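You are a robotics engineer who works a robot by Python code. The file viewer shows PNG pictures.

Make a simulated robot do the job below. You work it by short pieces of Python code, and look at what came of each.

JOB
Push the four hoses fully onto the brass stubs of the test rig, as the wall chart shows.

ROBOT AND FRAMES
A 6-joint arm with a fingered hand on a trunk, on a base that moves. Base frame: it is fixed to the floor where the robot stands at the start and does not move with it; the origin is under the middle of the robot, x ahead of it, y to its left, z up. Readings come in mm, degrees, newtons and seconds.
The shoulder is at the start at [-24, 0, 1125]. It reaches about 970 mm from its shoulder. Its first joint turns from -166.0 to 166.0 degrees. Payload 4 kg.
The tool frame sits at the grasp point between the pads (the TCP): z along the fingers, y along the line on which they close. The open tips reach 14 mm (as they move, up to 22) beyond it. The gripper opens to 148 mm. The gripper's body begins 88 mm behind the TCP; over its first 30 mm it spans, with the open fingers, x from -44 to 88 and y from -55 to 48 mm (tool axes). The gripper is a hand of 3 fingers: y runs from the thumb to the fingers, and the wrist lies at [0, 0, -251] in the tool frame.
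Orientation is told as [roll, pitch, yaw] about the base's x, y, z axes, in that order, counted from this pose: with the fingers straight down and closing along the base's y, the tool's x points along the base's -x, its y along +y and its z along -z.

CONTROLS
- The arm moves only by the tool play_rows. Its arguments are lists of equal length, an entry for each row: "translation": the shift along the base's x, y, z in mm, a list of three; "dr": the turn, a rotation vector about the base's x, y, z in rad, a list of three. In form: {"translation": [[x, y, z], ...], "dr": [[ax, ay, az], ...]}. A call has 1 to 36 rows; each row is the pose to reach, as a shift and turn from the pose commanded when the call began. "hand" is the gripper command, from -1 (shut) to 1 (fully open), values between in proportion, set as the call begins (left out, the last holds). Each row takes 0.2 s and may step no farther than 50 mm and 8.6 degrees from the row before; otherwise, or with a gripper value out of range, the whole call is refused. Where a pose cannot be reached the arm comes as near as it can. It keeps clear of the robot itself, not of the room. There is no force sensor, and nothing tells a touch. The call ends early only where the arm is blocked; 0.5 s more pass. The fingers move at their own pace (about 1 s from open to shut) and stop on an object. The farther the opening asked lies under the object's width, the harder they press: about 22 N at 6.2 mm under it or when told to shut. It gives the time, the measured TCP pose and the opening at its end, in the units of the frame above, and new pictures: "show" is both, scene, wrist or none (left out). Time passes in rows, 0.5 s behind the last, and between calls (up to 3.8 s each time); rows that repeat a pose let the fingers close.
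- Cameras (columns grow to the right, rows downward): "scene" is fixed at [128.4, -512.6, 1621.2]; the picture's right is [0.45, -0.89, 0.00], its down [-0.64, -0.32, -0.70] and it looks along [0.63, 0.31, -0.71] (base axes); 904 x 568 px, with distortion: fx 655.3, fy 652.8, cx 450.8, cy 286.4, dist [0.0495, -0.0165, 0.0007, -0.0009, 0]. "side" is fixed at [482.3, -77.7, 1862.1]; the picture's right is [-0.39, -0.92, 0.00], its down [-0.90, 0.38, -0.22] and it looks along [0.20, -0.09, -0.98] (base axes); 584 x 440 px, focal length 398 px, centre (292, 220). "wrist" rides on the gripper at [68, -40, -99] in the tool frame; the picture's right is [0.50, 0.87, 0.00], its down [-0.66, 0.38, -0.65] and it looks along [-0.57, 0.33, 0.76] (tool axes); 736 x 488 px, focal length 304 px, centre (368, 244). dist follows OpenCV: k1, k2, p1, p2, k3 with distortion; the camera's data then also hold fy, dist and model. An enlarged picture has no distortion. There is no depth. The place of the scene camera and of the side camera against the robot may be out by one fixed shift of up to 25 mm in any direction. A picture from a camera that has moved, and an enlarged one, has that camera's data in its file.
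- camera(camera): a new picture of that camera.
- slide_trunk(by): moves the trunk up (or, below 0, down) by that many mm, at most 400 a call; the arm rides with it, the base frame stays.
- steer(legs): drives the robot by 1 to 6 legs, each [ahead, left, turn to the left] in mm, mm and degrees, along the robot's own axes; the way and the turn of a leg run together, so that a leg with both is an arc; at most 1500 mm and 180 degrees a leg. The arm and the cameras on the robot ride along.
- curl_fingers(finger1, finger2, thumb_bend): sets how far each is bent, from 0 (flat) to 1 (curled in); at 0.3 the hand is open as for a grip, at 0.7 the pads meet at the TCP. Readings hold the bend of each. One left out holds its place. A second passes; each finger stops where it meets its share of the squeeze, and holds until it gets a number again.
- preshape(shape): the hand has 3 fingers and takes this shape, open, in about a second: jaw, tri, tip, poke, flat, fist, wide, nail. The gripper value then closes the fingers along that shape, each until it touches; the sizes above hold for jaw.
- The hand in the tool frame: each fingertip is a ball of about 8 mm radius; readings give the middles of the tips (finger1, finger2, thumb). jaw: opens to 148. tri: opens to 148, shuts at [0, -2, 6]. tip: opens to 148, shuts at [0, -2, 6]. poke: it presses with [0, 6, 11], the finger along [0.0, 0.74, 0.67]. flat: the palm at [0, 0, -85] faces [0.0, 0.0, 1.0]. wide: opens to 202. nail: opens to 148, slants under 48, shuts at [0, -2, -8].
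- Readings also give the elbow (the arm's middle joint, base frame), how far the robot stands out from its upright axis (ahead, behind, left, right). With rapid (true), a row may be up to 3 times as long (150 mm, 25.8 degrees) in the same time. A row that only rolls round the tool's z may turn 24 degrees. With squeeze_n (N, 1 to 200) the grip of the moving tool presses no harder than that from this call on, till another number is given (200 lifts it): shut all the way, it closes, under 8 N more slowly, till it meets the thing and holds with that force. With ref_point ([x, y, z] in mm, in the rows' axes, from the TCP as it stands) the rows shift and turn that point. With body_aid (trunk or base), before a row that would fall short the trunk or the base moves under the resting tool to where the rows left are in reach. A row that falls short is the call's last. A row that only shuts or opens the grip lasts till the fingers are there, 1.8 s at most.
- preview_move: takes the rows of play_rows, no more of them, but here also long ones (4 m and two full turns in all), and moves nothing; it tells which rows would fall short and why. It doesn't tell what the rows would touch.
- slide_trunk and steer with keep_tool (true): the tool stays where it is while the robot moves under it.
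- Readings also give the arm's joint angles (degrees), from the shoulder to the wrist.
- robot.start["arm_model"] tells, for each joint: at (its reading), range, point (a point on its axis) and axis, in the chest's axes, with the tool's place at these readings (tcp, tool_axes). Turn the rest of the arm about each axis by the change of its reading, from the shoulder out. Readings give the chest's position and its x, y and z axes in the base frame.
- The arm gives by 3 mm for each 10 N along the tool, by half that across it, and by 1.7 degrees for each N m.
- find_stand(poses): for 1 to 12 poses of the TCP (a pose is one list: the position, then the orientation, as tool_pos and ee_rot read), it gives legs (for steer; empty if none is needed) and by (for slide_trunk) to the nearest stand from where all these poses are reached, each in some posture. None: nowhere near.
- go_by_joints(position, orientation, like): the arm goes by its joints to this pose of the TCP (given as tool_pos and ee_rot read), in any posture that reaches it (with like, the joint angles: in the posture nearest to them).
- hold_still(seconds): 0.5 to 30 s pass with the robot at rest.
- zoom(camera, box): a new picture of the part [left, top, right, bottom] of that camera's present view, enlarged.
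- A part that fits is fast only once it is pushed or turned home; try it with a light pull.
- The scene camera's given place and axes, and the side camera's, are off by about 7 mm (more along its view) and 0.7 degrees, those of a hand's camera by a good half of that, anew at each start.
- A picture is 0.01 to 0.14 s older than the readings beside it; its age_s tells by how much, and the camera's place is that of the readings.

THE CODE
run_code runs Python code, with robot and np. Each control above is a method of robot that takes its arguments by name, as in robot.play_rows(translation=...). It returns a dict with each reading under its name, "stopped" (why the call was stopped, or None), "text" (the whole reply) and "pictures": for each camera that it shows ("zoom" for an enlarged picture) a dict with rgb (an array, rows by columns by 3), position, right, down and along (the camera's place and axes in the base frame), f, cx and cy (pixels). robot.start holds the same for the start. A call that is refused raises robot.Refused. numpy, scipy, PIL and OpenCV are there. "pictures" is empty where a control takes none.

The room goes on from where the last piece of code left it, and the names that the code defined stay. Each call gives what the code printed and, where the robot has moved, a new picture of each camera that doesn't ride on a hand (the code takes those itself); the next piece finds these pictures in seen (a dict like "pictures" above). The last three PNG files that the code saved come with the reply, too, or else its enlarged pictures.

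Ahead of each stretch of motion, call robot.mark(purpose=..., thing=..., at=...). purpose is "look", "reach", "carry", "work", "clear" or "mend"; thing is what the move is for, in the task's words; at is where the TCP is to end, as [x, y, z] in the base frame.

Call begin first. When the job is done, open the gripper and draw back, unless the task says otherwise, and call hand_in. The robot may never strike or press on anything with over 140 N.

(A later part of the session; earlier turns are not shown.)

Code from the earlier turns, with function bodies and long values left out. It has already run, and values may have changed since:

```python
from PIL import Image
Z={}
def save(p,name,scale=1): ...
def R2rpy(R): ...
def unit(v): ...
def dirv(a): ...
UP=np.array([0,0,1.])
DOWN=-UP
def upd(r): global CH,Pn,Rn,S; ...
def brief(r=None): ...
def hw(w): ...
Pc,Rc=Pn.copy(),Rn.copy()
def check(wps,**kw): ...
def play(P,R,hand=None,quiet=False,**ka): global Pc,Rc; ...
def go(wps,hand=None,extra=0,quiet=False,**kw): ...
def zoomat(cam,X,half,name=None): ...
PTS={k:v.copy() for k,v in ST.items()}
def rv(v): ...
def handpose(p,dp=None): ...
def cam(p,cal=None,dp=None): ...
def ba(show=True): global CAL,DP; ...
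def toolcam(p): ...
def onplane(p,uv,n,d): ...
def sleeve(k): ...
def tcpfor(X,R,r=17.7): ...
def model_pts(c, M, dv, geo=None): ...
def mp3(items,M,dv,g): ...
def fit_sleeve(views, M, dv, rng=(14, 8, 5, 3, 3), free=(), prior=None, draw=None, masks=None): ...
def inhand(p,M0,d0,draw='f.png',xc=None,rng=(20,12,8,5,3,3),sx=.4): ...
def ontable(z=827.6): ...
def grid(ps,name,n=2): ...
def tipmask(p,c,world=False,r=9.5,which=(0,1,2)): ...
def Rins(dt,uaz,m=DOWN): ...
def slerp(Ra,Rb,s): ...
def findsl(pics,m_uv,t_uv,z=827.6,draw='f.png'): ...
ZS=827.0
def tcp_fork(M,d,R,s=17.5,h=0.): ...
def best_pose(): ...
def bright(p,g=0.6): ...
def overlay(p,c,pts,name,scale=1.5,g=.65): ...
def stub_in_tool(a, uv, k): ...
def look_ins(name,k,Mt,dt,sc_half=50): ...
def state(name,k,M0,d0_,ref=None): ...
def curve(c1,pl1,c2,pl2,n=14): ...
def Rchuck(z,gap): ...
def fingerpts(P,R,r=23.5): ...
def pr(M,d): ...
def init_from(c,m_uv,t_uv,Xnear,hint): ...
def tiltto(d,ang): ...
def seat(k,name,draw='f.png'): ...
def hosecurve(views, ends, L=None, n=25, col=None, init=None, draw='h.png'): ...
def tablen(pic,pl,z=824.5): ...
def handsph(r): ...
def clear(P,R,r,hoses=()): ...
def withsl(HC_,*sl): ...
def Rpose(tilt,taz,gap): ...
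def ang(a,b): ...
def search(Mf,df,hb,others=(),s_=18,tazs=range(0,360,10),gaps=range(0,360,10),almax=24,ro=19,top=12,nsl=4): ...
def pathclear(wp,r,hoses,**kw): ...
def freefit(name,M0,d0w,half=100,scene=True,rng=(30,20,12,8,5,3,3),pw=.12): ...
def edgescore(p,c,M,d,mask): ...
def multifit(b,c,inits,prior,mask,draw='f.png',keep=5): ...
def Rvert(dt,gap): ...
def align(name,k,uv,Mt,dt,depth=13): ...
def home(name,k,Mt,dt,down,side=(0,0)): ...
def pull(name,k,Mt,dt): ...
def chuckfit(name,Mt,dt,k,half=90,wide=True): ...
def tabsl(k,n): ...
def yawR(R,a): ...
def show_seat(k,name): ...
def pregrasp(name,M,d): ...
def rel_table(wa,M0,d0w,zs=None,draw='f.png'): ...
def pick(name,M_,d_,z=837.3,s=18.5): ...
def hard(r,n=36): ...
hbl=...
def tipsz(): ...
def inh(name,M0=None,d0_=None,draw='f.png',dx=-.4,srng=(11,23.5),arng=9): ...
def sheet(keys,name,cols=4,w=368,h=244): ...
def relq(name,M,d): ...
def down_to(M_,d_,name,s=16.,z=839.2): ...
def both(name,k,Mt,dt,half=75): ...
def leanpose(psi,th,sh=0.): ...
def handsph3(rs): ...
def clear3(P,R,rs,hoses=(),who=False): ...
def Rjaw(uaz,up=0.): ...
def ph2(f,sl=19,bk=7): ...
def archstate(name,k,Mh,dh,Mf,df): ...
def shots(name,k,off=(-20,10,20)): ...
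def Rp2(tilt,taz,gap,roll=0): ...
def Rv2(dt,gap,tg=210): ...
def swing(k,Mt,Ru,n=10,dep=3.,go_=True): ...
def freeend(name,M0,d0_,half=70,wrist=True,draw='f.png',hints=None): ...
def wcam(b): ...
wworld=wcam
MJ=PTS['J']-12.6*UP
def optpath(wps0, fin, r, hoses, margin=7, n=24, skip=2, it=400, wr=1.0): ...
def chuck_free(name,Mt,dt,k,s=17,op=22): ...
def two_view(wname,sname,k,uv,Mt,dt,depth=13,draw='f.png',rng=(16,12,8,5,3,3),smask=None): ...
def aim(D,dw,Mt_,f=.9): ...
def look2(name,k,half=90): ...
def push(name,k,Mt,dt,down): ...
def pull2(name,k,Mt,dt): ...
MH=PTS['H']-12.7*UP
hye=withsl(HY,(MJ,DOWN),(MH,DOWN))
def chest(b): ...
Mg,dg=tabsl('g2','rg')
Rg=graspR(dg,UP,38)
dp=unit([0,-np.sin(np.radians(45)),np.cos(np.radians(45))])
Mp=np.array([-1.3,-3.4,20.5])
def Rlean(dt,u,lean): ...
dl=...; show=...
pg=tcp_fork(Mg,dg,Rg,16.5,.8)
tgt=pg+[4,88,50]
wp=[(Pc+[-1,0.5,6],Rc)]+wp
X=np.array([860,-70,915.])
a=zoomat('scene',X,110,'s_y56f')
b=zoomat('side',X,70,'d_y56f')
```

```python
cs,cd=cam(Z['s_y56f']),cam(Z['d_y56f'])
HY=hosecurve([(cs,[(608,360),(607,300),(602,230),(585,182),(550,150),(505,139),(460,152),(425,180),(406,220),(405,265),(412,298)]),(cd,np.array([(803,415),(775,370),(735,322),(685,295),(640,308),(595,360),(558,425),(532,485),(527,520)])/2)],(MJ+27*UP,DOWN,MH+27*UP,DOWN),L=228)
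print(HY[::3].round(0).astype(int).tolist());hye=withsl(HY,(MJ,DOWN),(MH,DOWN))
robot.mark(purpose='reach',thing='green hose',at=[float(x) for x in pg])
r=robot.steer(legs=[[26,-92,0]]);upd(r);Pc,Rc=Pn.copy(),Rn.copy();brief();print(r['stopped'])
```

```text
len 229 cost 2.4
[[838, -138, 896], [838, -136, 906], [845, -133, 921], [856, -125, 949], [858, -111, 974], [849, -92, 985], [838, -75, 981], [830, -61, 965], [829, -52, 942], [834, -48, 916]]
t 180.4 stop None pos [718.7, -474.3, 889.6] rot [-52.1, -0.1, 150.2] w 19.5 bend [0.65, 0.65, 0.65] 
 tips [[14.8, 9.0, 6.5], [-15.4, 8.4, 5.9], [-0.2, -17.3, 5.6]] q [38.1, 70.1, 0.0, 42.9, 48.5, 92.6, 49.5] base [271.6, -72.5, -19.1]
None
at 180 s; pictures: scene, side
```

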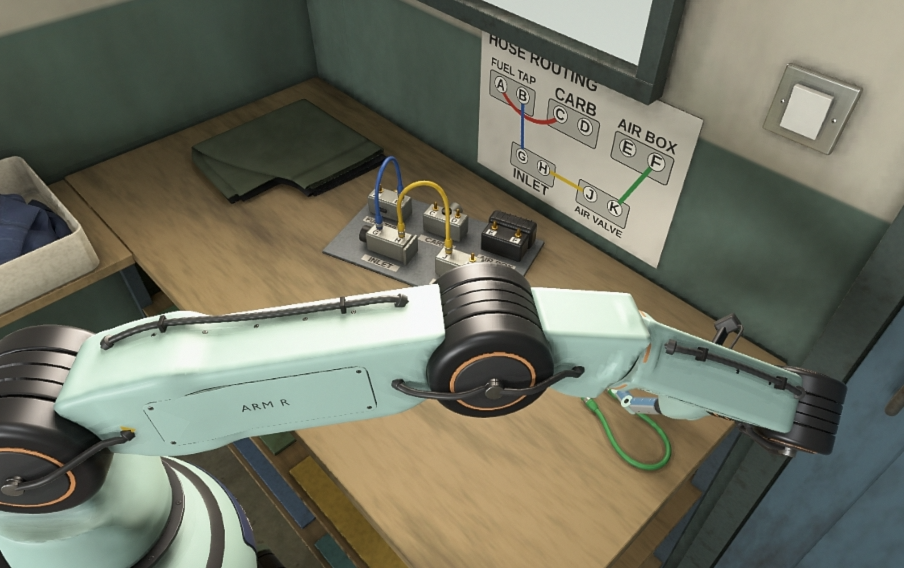

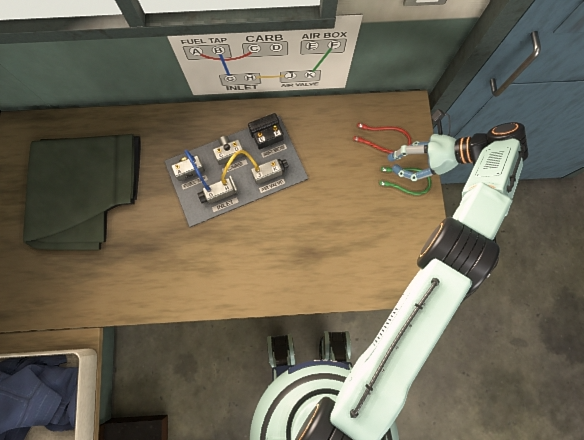

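```python
b=zoomat('wrist',Mg-12*dg,70,'wg0');cw=wworld(b);save(bright(b,.8),'a.png')
r=robot.camera(camera='wrist');Image.fromarray(np.array(bright(r['pictures']['wrist'],.8)['rgb']).astype(np.uint8)).resize((1104,732),Image.LANCZOS).save('b.png')
ct=toolcam(b);P=best_pose();az=unit(np.cross(UP,dg))
inits=[(Rn.T@(np.r_[Mg[:2],ZS+20*pz]-P+az*l+dg*a),Rn.T@unit(dg+UP*pz)) for pz in(0,.05,.1) for l in np.arange(-7,7.1,.9) for a in np.arange(-7,7.1,.9)]
M_,d_=multifit(b,ct,inits,lambda M,d:[((P+Rn@(M-20*d))[2]-ZS)/.15,((Rn@d)@az)/.03],tipmask(b,ct),draw='f.png')
Mg2,dg2=P+Rn@M_,Rn@d_;print(Mg2,np.degrees(np.arctan2(dg2[1],dg2[0])),dg2[2])
```

```text
scores [68, 68, 59, 55, 30]
fit inliers 11/12 {}
[ 736.  -445.9  819.2] 60.174594478136406 -0.3883050435857976
at 180 s; pictures: a.png, b.png, f.png
```

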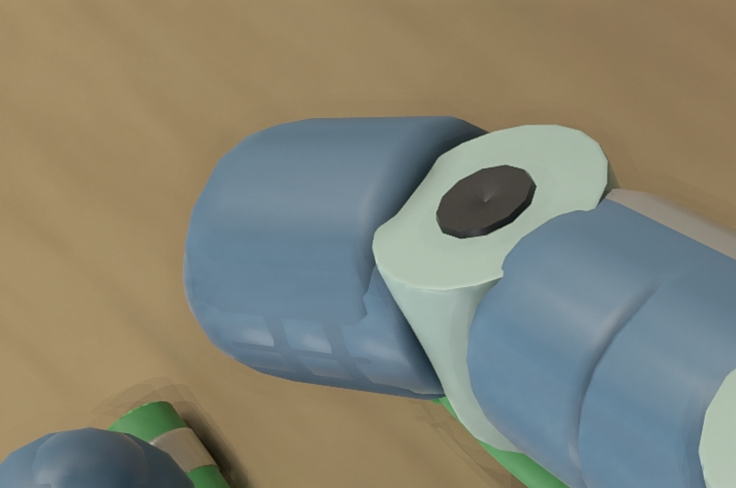

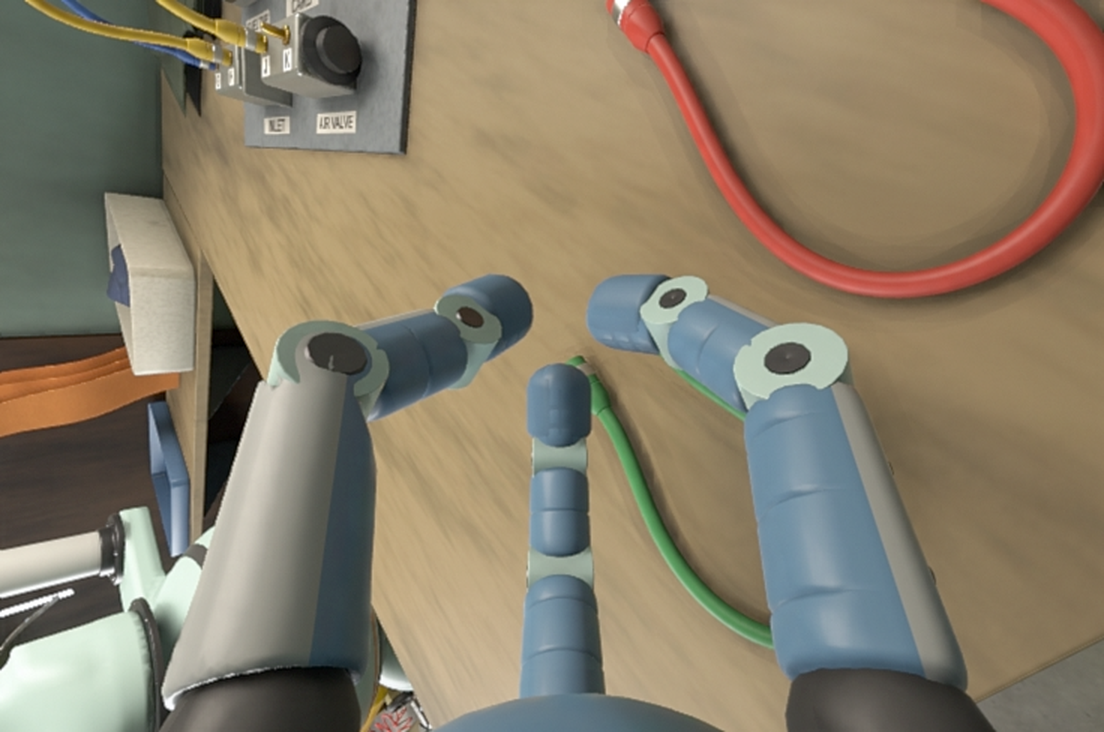

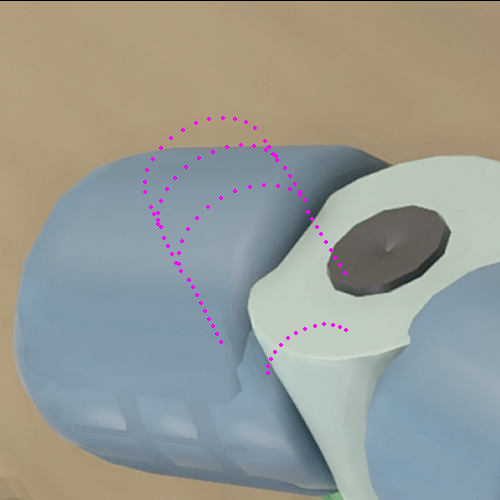

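```python
p=pg+[-1.5,0,12.5]
go([(p+[-.5,-1.5,12],Rg),(p,Rg)],vmax=14,extra=1);print(tipsz())
def rel_table(wa,M0,d0w,zs=None,draw='f.png',w=3.1):
    c=toolcam(wa);P=(best_pose()*2+Pc)/3;zs=ZS if zs is None else zs;az=unit(np.cross(UP,d0w))
    pr=lambda M,d:[((P+Rn@(M-20*d))[2]-zs)/.15,((Rn@d)@az)/.02]
    inits=[(Rn.T@(np.r_[M0[:2],zs+20*pz]-best_pose()+az*l+d0w*a),Rn.T@unit(d0w+UP*pz)) for pz in(0,.05,.1) for l in np.arange(-w,w,.75) for a in np.arange(-w,w,.75)]
    return multifit(wa,c,inits,pr,tipmask(wa,c),draw=draw)
def pregrasp(name,M,d,w=5):
    wa=zoomat('wrist',Pn+Rn@[0,8,18],100,'w'+name);q=zoomat('scene',M+[-10,0,10],55,'s_'+name);grid([wa,q],'a.png')
    M_,d_=rel_table(wa,M,d,w=w);pm=(wa['tips'][0]+wa['tips'][1])/2
    Q=M_-18*d_;print('tool',M_,d_.round(3).tolist(),'lateral',(Q[0]-pm[0]).round(1),'world',best_pose()+Rn@M_,'vs',M,'az',np.degrees(np.arctan2(*(Rn@d_)[[1,0]])).round(1))
    return M_,d_
M_,d_=pregrasp('g1',Mg,dg)
```

```text
t 181.6 stop None pos [723.4, -462.7, 852.6] rot [-52.0, 0.0, 150.1] w 19.5 bend [0.65, 0.65, 0.65] 
 tips [[14.8, 9.0, 6.5], [-15.4, 8.4, 5.9], [-0.2, -17.3, 5.6]] q [37.2, 72.7, 0.0, 43.9, 48.9, 89.6, 47.4] base [271.7, -72.0, -19.1]
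 meas-cmd [2.8 2.2 2.1] [-0.  -0.  -0.1] fk-cmd [1.8 1.7 1.9]
[841.4 842.3]
scores [581, 580, 580, 580, 579]
fit inliers 52/53 {}
tool [-0.9 12.  25.7] [-0.014, -0.597, 0.802] lateral -0.3 world [ 728.5 -451.3  827.2] vs [ 730.3 -450.6  827. ] az 60.9
at 182 s; pictures: scene, side, a.png, f.png
```

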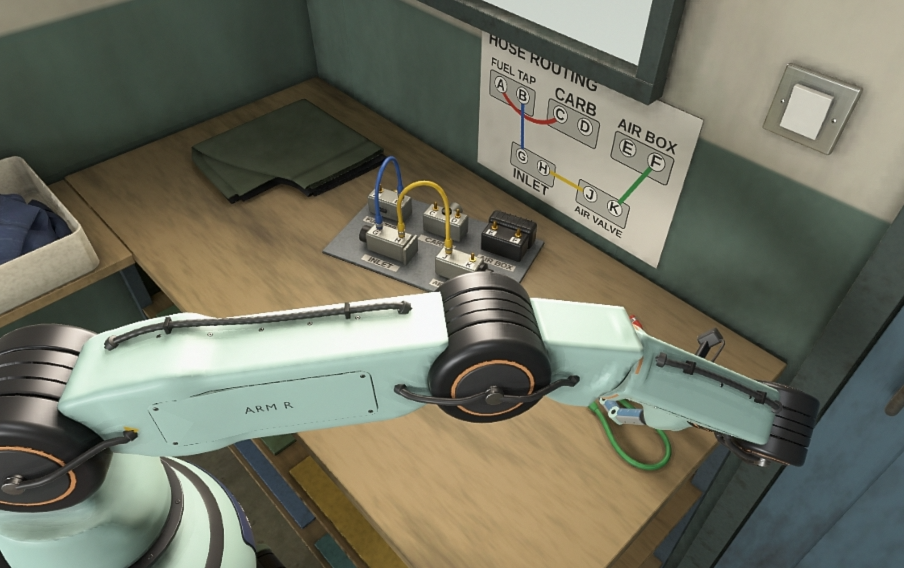

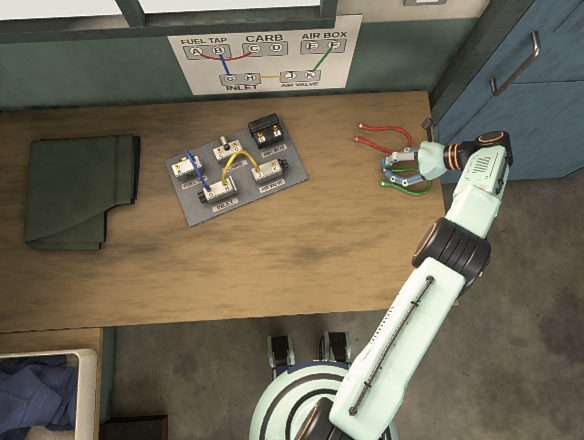

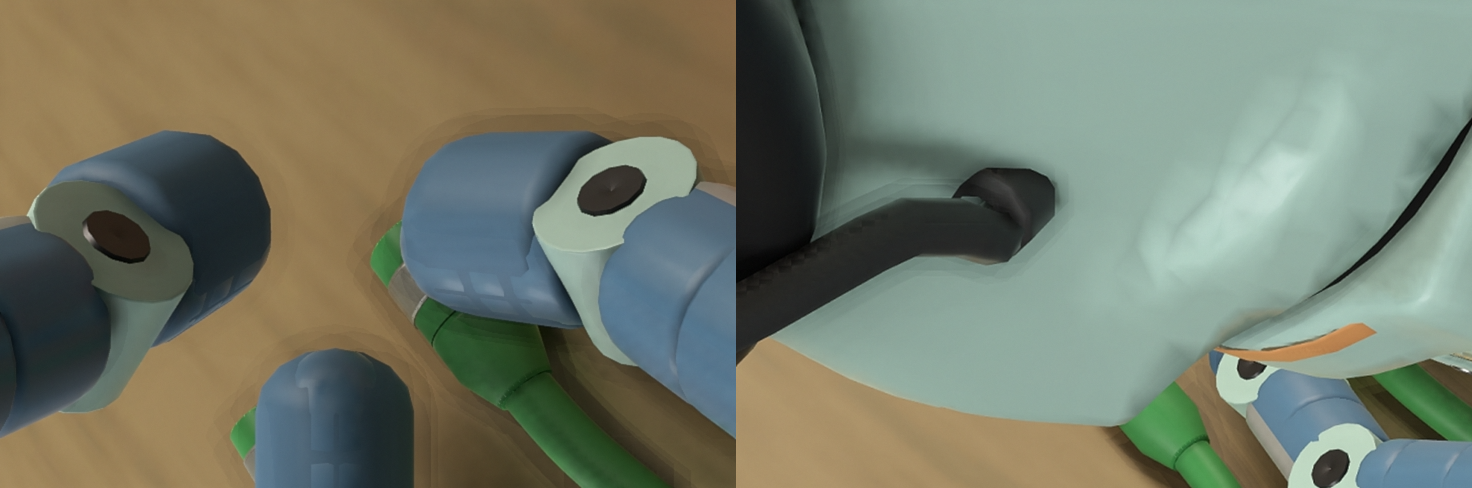

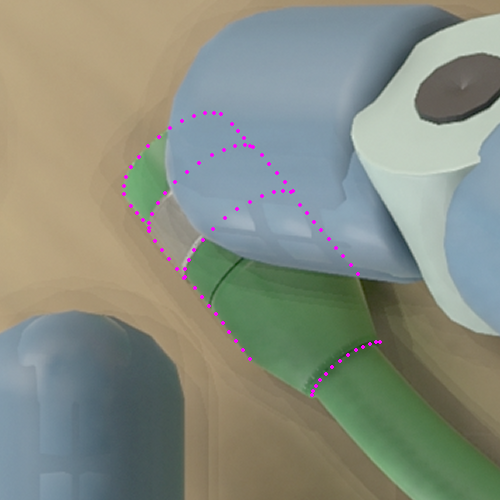

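```python
Pc=Pc+np.array([2.2,1.9,1.8])
M_,d_=rel_table(Z['wg1'],np.array([728.5,-451.3,ZS]),dirv(61));print(M_,d_)
down_to(M_,d_,'wg2',s=15.5,z=839.0)
M2,d2=relq('wg2',np.array([728.5,-451.3,ZS]),dirv(61))
```

```text
scores [579, 579, 579, 579, 578]
fit inliers 52/54 {}
[-1.1 12.1 26.1] [-0.  -0.6  0.8]
[ -1.8  -1.7 -15.7] [ 721.  -464.7  839. ]
t 182.8 stop None pos [721.8, -464.9, 838.1] rot [-52.0, 0.0, 150.1] w 15.1 bend [0.66, 0.66, 0.66] 
 tips [[14.1, 6.9, 6.2], [-13.2, 7.0, 7.1], [0.5, -15.3, 6.6]] q [37.4, 74.8, 0.0, 42.0, 48.8, 89.6, 47.1] base [271.6, -72.0, -19.1]
 meas-cmd [ 0.8 -0.2 -0.9] [-0.  -0.  -0.1] fk-cmd [-1.6 -0.8 -1.1]
[828.7 828.1] [ 720.6 -465.2  838. ]
scores [680, 679, 679, 679, 673]
fit inliers 54/58 {}
[-0.6 -1.  20.1] [-0.004, -0.607, 0.795] s 15.6 Q-pm [-1.   1.5  1.1] [-0.8  0.5 -1.9]
at 183 s; pictures: scene, side, a.png, f.png
```

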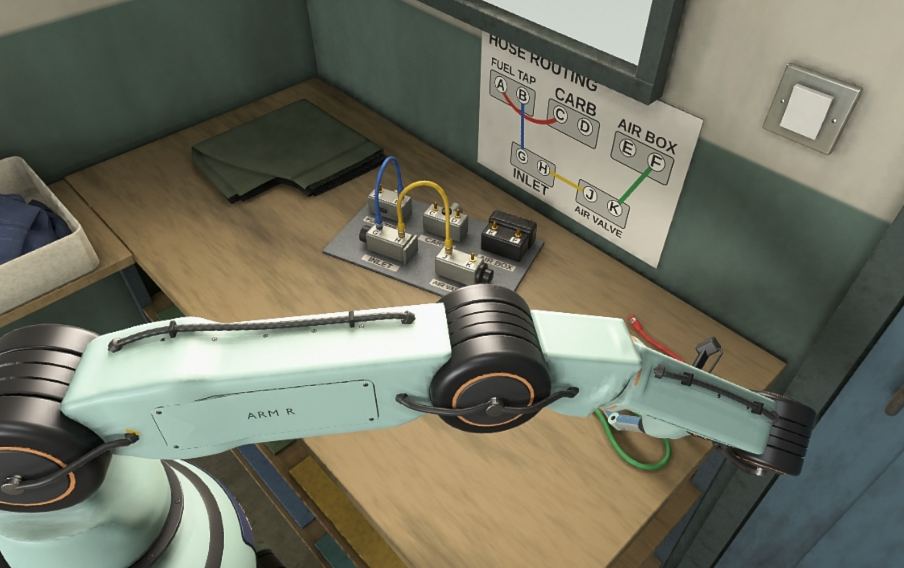

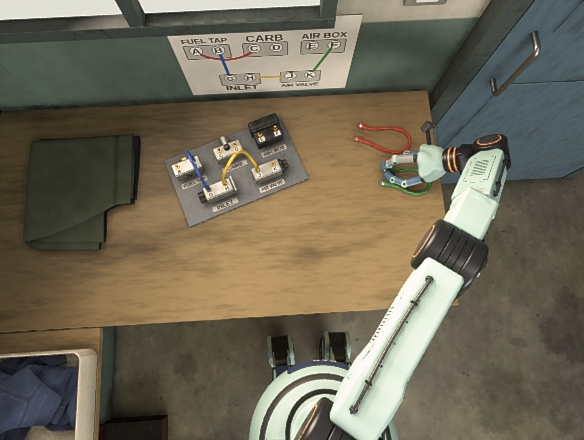

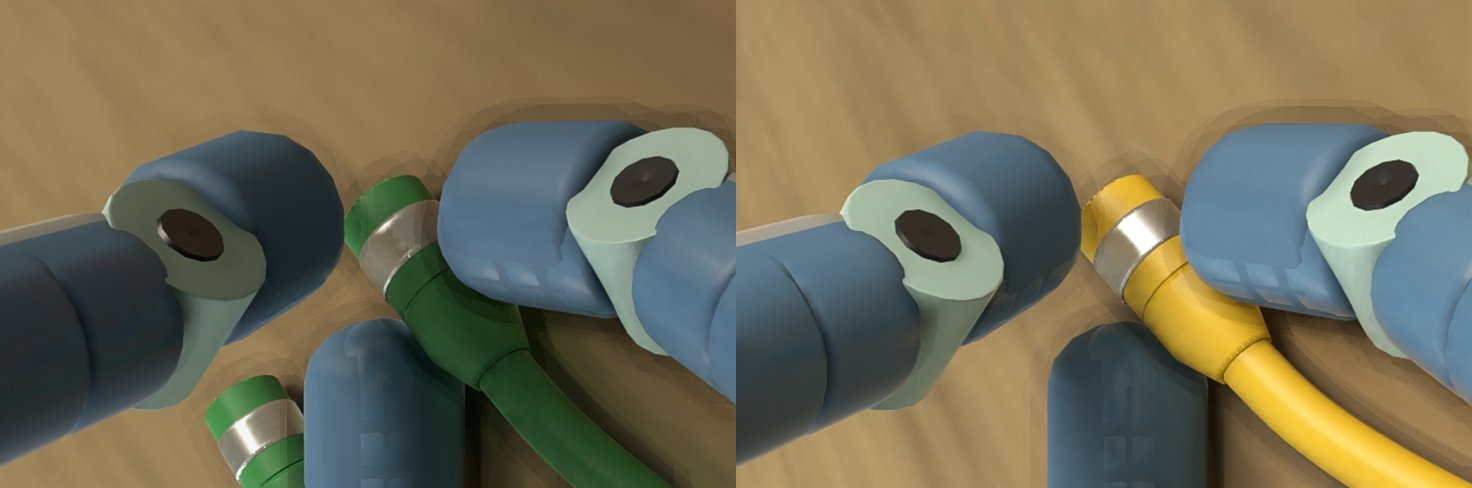

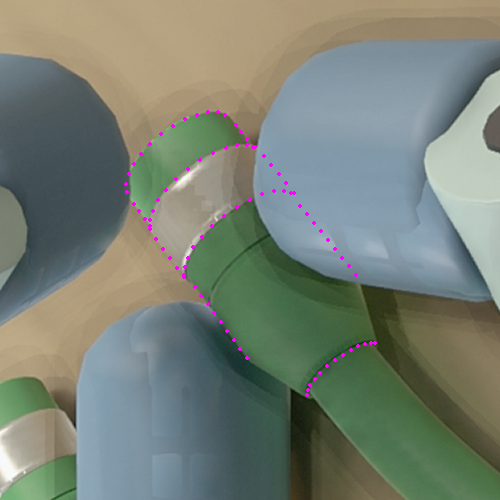

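```python
upd(robot.curl_fingers(finger1=0.685,finger2=0.685));brief();print(tipsz(),best_pose())
a=zoomat('wrist',Pn+Rn@[0,0,10],100,'wg3')
Mi,di=inh('wg3',None,d2,srng=(12,22),arng=9);grid([Z['wg3'],Z['wy32']],'a.png')
```

```text
t 183.9 stop None pos [721.5, -465.2, 838.4] rot [-52.0, 0.0, 150.1] w 10.2 bend [0.66, 0.66, 0.66] 
 tips [[11.9, 7.5, 6.7], [-12.4, 6.6, 6.8], [0.5, -15.3, 6.6]] q [37.4, 74.8, 0.0, 42.0, 48.8, 89.6, 47.2] base [271.6, -72.0, -19.1]
[828.1 828.8] [ 720.5 -465.4  838.2]
scores [803, 803, 803, 803, 799]
fit inliers 132/137 {}
mouth [-1.  -1.3 21.4] alpha 37.6 side -0.7 s 16.7 e 2.3 half 12.2
at 184 s; pictures: scene, side, f.png, a.png
```

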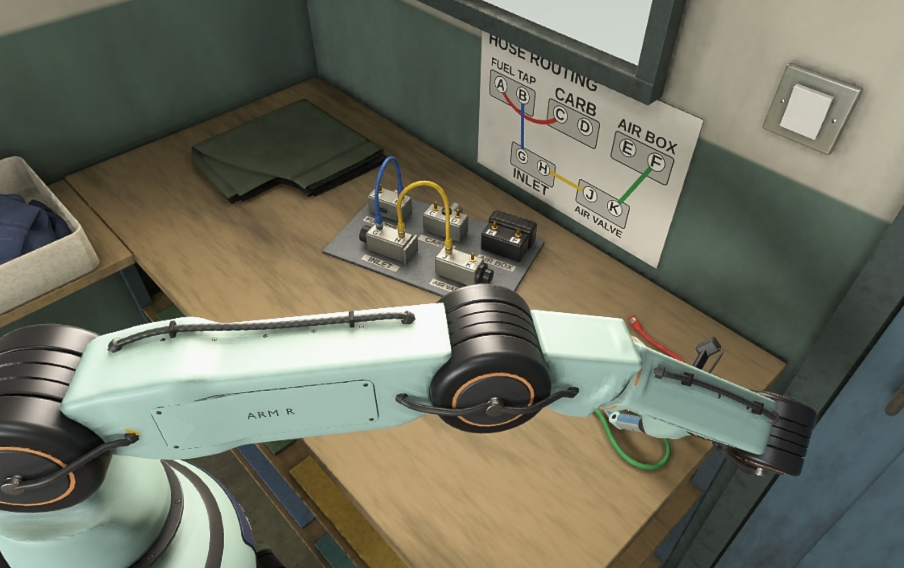

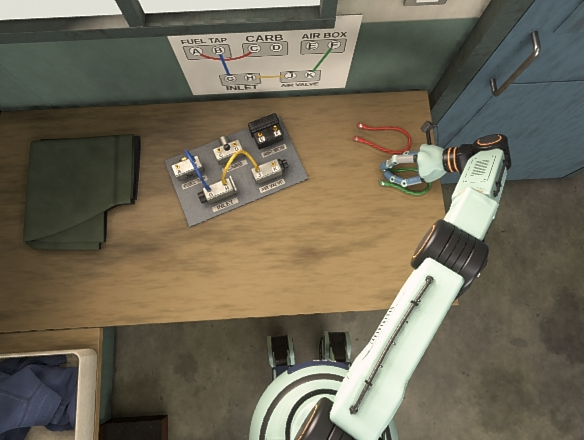

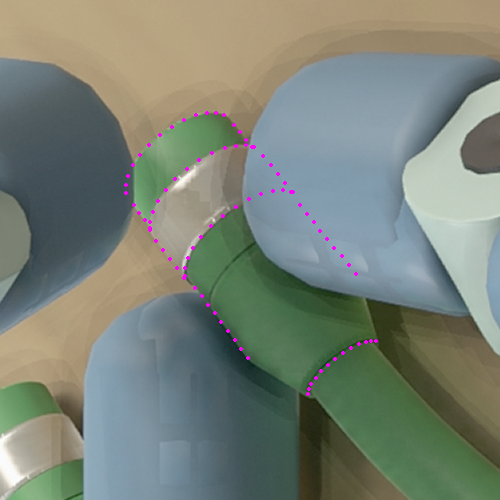

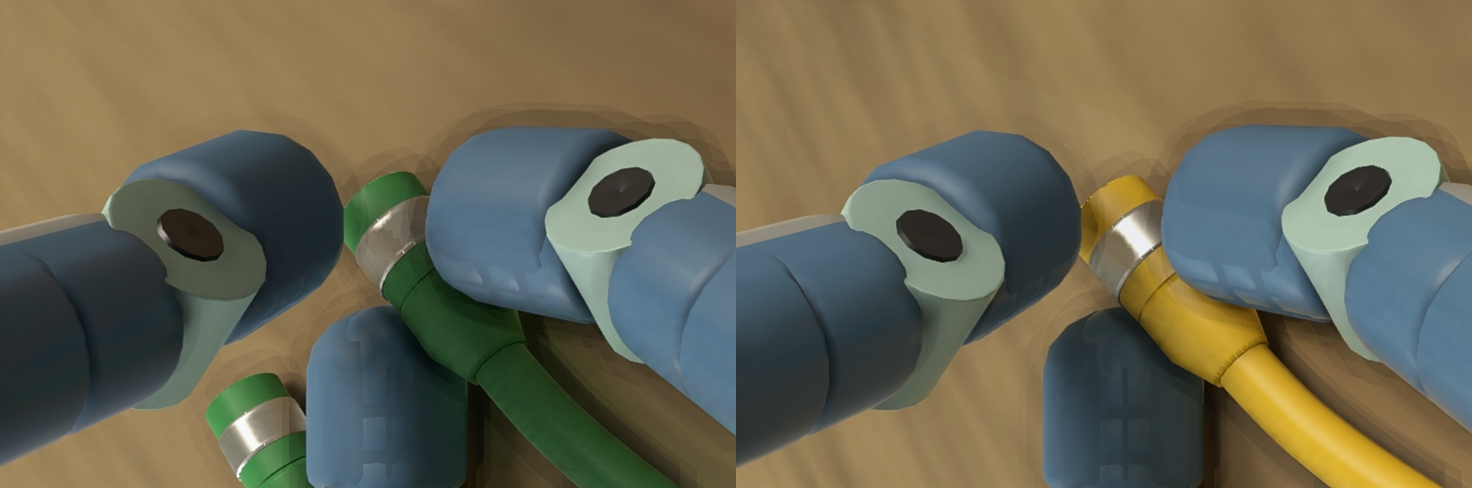

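```python
robot.mark(purpose='carry',thing='green hose',at=[float(x) for x in PTS['F']+[0,0,30]])
p=Pc.copy();play([p+UP*h for h in (1,2.4,4.5,6.5)],[Rc]*4,squeeze_n=200)
a=zoomat('wrist',Pn+Rn@[0,0,10],100,'wg4')
t=np.array(S['fingertips']);half=(t[0,0]-t[1,0])/2
if half>10.3:
    upd(robot.curl_fingers(finger1=0.69,finger2=0.69));brief()
Mi,di=inh('wg5',None,di,srng=(12,22),arng=12);grid([Z['wg4'],Z['wg5']],'a.png')
```

```text
t 185.2 stop None pos [718.5, -465.4, 843.2] rot [-52.0, 0.0, 150.1] w 11.1 bend [0.66, 0.66, 0.66] 
 tips [[11.7, 8.3, 7.4], [-12.1, 7.8, 6.9], [0.5, -15.3, 6.6]] q [37.5, 74.0, 0.0, 42.8, 48.8, 89.7, 47.2] base [271.7, -72.0, -19.1]
 meas-cmd [-2.5 -0.7 -2.3] [-0.  -0.  -0.1] fk-cmd [-2.2 -1.  -2.2]
t 186.0 stop None pos [718.7, -465.3, 843.3] rot [-52.0, 0.0, 150.1] w 5.0 bend [0.69, 0.68, 0.66] 
 tips [[10.5, 2.3, 6.0], [-11.5, 1.5, 7.0], [0.5, -15.3, 6.6]] q [37.5, 74.0, 0.0, 42.8, 48.8, 89.7, 47.2] base [271.7, -72.0, -19.1]
scores [498, 498, 498, 497, 497]
fit inliers 111/117 {}
mouth [-1.3 -6.3 21.5] alpha 41.6 side -1.1 s 16.7 e 3.9 half 11.0
at 186 s; pictures: scene, side, f.png, a.png
```

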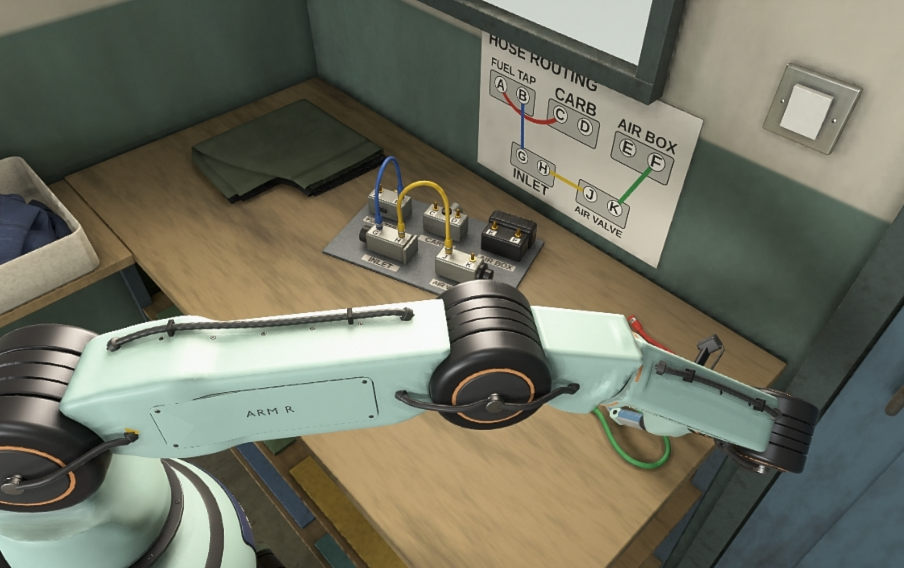

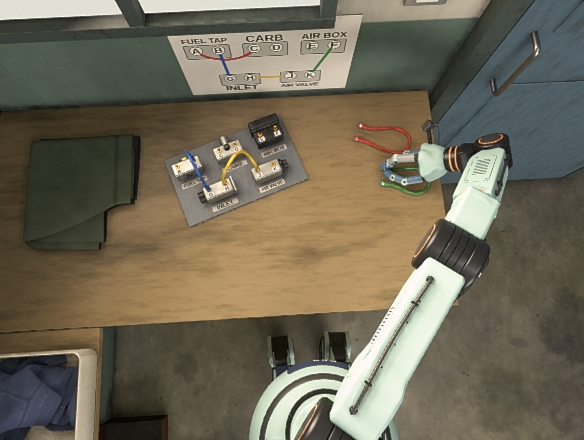

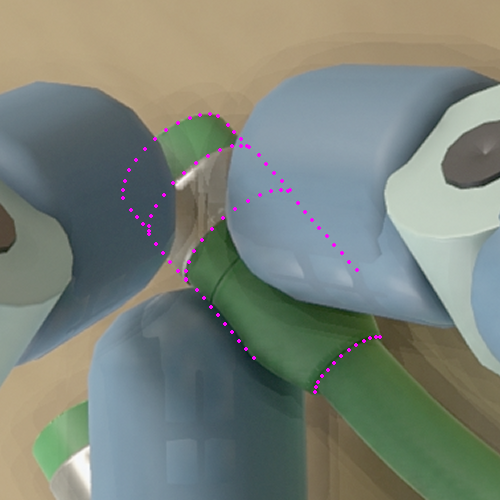

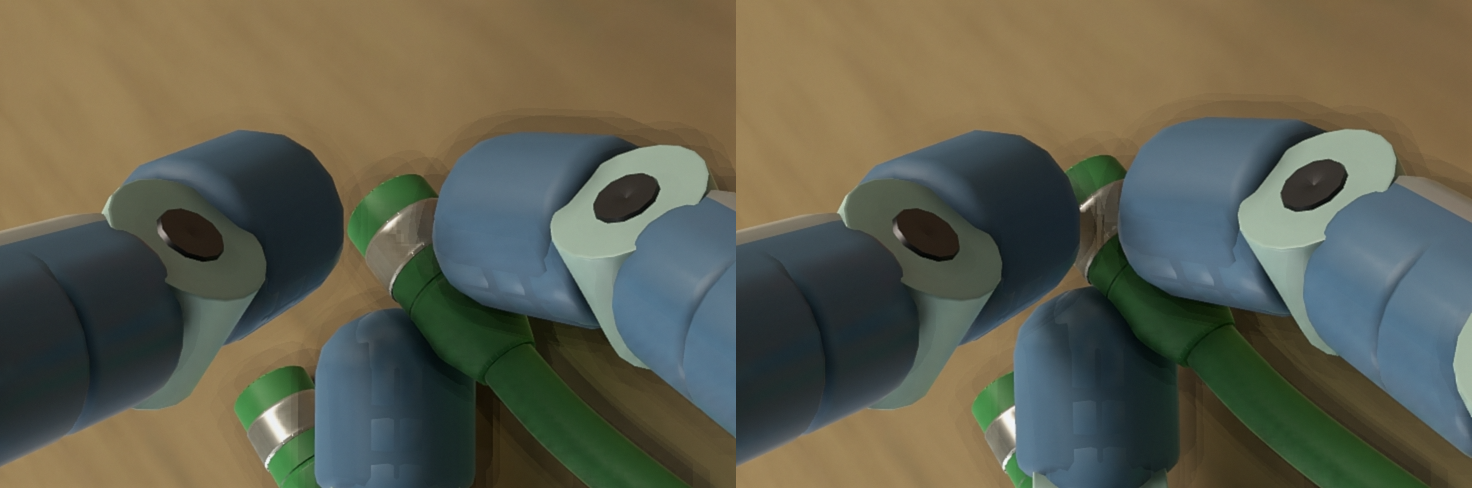

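```python
Pc=Pc+[-.9,-.4,-1.]
Mt=np.array([-1.2,-6.3,21.3]);dt=unit([-.018,-np.sin(np.radians(42)),np.cos(np.radians(42))])
RF=Rlean(dt,115,10);mF=RF@dt;pF=PTS['F']-13*mF-RF@Mt;Rv=Rlean(dt,61,10);P_p=Pc.copy();R_p=Rc.copy()
wp=[(P_p+[-3,-4,20],slerp(R_p,Rv,.14)),(P_p+[-6,-7,42],slerp(R_p,Rv,.45)),(P_p+[0,2,58],slerp(R_p,Rv,.9)),(np.array([790,-375,935.]),slerp(Rv,RF,.35)),(np.array([890,-262,935.]),slerp(Rv,RF,.9)),(pF,RF)]
o=check(wp,vmax=26,wmax=6.5);pathclear(wp,13,[hye],vmax=26,wmax=6.5);print(pF,np.round(clear3(pF+16*mF,RF,(12,12,15.5),[hye]),1));print(o.round(0)[::3])
```

```text
rows 27 min [-15.6  40.6  45.3 -45.7  44.4  47.1   0. ] max [ 37.1  71.8  83.2  47.4  87.8 112.1   0.1] end [-15.6  47.5  73.  -44.7  44.8  93.2   0.1] maxstep [3.3 4.9 5.3 9.2 5.3 9.1 0.1]
[[ 10  18  27  34  40  45  50  53  57  57  58  60  62  68  77  86  92  94  93  85  77  68  61  47  28  18  15]
 [322 323 322 321 320 316 310 304 297 291 285 276 255 233 210 187 168 152 128 106  88  74  66  51  38  32  31]]
[ 928.2 -220.2  915.5] [ 5.2 25.8]
[[ 37.  72.  45.  47.  88.  47.   0.]
 [ 34.  59.  59.  36.  74.  50.   0.]
 [ 28.  50.  69.  20.  60.  62.   0.]
 [ 20.  45.  75.  -5.  52.  87.   0.]
 [ 12.  45.  78. -28.  52. 107.   0.]
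 [  4.  42.  81. -39.  54. 112.   0.]
 [ -4.  41.  83. -44.  50. 108.   0.]
 [ -9.  41.  82. -46.  45. 100.   0.]
 [-14.  45.  76. -45.  45.  94.   0.]]
at 186 s; pictures: none, as the robot has not moved
```

```python
wpa=wp[:2]+[(P_p+[2,4,60],Rv)]
go(wpa,vmax=14,wmax=6.5)
Mi,di=inh('wg6',None,dt,srng=(12,22),arng=15);grid([Z['wg5'],Z['wg6']],'a.png')
q=zoomat('scene',np.array([715,-450,880.]),110,'s_g6');save(q,'b.png')
```

```text
t 189.3 stop None pos [723.4, -460.4, 904.6] rot [32.3, 1.1, 150.0] w 5.7 bend [0.69, 0.68, 0.66] 
 tips [[10.0, 2.9, 6.3], [-10.7, 2.3, 7.4], [0.5, -15.3, 6.6]] q [8.9, 46.0, 0.0, 78.2, -38.8, 55.6, 117.1] base [271.7, -72.0, -19.1]
 meas-cmd [1.3 0.7 0.1] [-0.4 -0.1  0.3] fk-cmd [-1.1 -1.  -0.6]
scores [518, 518, 518, 517, 517]
fit inliers 118/121 {}
mouth [-1.5 -5.5 21.9] alpha 42.7 side -1.5 s 16.6 e 4.2 half 10.4
at 189 s; pictures: scene, side, f.png, a.png, b.png
```

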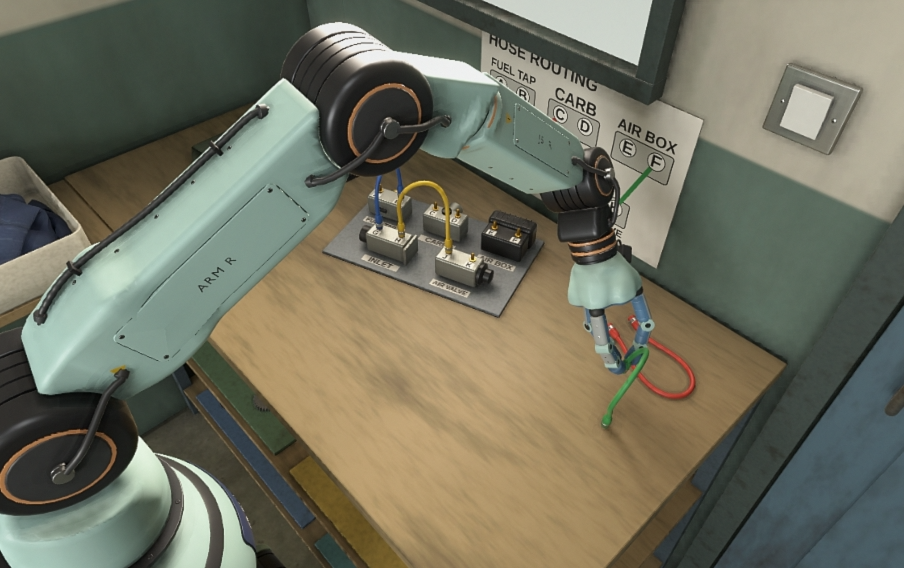

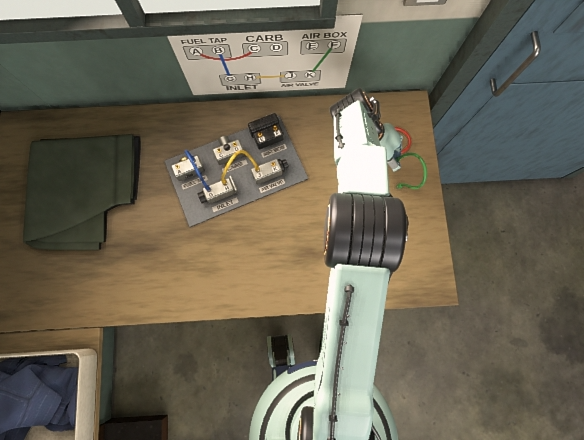

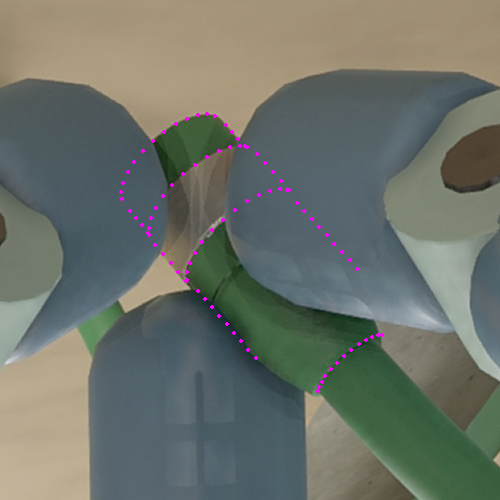

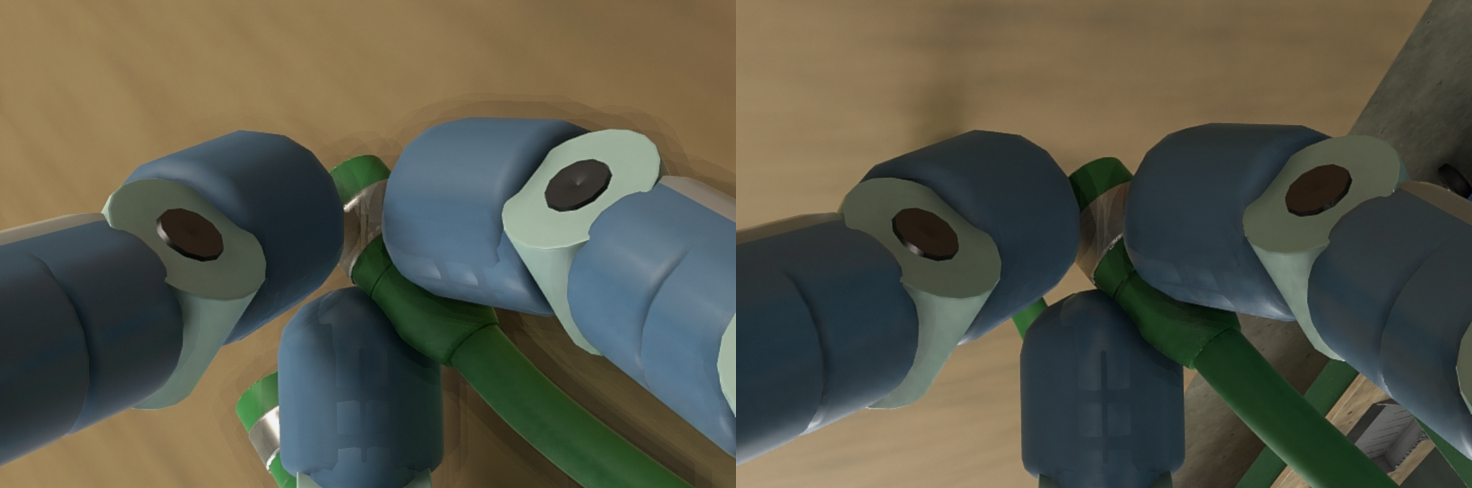

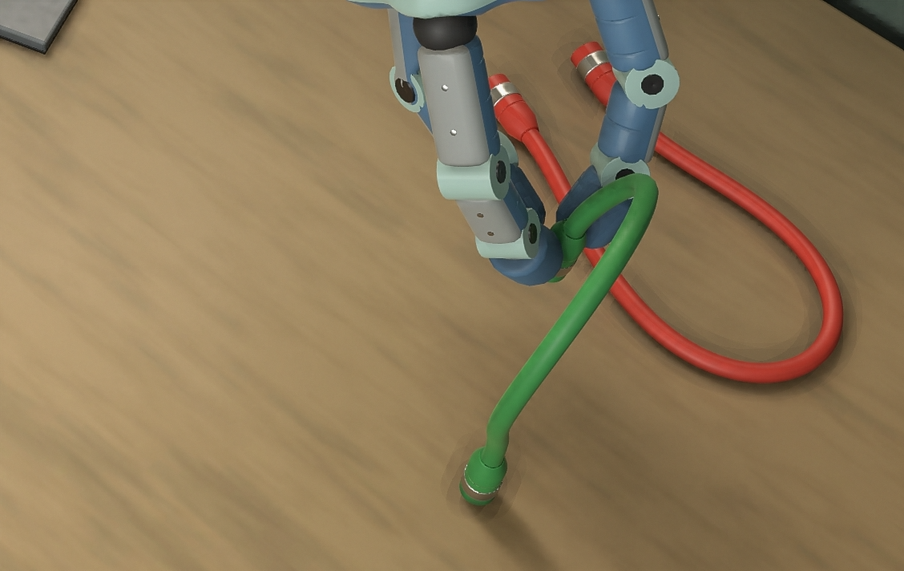

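```python
import inspect
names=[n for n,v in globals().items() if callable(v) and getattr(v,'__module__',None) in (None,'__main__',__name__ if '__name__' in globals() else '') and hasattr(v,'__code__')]
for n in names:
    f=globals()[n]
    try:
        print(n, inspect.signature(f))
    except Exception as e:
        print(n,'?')
print(Pn,R2rpy(Rn))
print(wp)
```

```text
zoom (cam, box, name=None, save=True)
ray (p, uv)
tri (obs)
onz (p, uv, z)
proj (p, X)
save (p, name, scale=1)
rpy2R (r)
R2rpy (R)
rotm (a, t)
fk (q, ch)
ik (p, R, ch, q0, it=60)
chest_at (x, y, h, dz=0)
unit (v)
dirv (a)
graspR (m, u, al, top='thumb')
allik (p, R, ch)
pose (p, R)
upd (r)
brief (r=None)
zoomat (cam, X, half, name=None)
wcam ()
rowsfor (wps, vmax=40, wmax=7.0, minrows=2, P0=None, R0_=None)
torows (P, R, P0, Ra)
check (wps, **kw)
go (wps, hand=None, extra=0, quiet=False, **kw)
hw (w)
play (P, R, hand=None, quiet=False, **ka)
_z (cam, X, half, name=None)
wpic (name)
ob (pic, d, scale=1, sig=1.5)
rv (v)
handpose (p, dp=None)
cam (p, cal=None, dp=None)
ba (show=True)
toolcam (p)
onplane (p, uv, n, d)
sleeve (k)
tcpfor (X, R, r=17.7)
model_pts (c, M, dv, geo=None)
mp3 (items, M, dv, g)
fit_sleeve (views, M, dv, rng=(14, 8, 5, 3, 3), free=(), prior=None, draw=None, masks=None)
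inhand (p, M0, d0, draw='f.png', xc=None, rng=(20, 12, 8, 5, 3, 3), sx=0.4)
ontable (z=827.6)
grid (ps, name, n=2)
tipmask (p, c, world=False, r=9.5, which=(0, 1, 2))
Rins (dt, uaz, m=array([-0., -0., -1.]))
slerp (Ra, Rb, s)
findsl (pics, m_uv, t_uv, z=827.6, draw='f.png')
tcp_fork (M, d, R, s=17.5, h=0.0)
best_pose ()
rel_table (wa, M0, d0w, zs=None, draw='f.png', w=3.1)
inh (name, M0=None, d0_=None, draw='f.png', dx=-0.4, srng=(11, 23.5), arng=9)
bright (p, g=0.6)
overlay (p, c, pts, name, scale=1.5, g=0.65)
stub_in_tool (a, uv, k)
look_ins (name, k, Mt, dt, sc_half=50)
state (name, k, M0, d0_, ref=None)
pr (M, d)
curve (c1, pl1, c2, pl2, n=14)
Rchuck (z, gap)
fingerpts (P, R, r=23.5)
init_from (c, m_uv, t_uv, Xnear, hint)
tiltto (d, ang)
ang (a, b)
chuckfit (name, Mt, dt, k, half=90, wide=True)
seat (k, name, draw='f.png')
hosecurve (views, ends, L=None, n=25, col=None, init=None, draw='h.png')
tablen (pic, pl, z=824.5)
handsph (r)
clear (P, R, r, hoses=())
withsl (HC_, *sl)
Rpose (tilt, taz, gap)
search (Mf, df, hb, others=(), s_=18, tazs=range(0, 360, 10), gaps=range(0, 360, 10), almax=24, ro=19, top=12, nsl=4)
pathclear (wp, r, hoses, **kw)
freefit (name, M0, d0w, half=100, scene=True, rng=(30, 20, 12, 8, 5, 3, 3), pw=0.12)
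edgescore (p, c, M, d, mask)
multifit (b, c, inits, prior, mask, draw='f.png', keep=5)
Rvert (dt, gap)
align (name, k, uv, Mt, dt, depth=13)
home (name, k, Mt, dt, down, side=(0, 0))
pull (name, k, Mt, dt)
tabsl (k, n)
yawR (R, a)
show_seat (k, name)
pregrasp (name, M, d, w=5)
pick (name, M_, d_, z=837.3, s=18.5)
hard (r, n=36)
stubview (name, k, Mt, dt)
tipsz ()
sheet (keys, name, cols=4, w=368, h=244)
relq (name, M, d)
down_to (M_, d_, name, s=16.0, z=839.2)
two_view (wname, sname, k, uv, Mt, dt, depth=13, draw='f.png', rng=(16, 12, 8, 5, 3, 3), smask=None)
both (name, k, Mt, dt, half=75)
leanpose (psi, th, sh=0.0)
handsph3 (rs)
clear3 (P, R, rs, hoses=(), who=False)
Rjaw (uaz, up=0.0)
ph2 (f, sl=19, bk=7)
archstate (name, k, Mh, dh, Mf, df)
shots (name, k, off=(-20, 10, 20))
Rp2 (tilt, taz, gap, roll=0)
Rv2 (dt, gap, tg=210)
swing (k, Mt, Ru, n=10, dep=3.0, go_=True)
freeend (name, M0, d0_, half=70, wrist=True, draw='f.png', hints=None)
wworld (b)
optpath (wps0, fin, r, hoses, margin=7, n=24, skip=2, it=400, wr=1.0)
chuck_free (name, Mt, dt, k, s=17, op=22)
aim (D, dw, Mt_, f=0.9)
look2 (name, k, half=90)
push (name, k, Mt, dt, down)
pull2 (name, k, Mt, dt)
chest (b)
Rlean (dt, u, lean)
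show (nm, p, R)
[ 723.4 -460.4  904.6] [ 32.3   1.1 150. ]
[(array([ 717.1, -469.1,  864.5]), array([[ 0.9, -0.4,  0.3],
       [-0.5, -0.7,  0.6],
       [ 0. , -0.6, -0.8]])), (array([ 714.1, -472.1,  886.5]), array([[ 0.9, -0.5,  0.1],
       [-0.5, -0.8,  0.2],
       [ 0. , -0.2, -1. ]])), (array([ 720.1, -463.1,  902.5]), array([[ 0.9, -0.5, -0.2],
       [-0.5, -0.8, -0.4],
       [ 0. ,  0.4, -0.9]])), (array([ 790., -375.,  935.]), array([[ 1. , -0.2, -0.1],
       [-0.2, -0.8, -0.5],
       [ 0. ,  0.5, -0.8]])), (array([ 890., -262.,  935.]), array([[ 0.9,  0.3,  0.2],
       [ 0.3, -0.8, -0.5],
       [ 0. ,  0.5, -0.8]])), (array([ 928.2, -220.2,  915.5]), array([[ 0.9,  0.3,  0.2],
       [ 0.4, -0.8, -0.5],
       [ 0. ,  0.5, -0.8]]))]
at 189 s; pictures: none, as the robot has not moved
```

```python
p=robot.camera(camera='scene')['pictures']['scene']; save(p,'a.png')
p=robot.camera(camera='side')['pictures']['side']; save(p,'b.png',1.5)
p=robot.camera(camera='wrist')['pictures']['wrist']; save(p,'c.png')
```

```text
at 189 s; pictures: a.png, b.png, c.png
```

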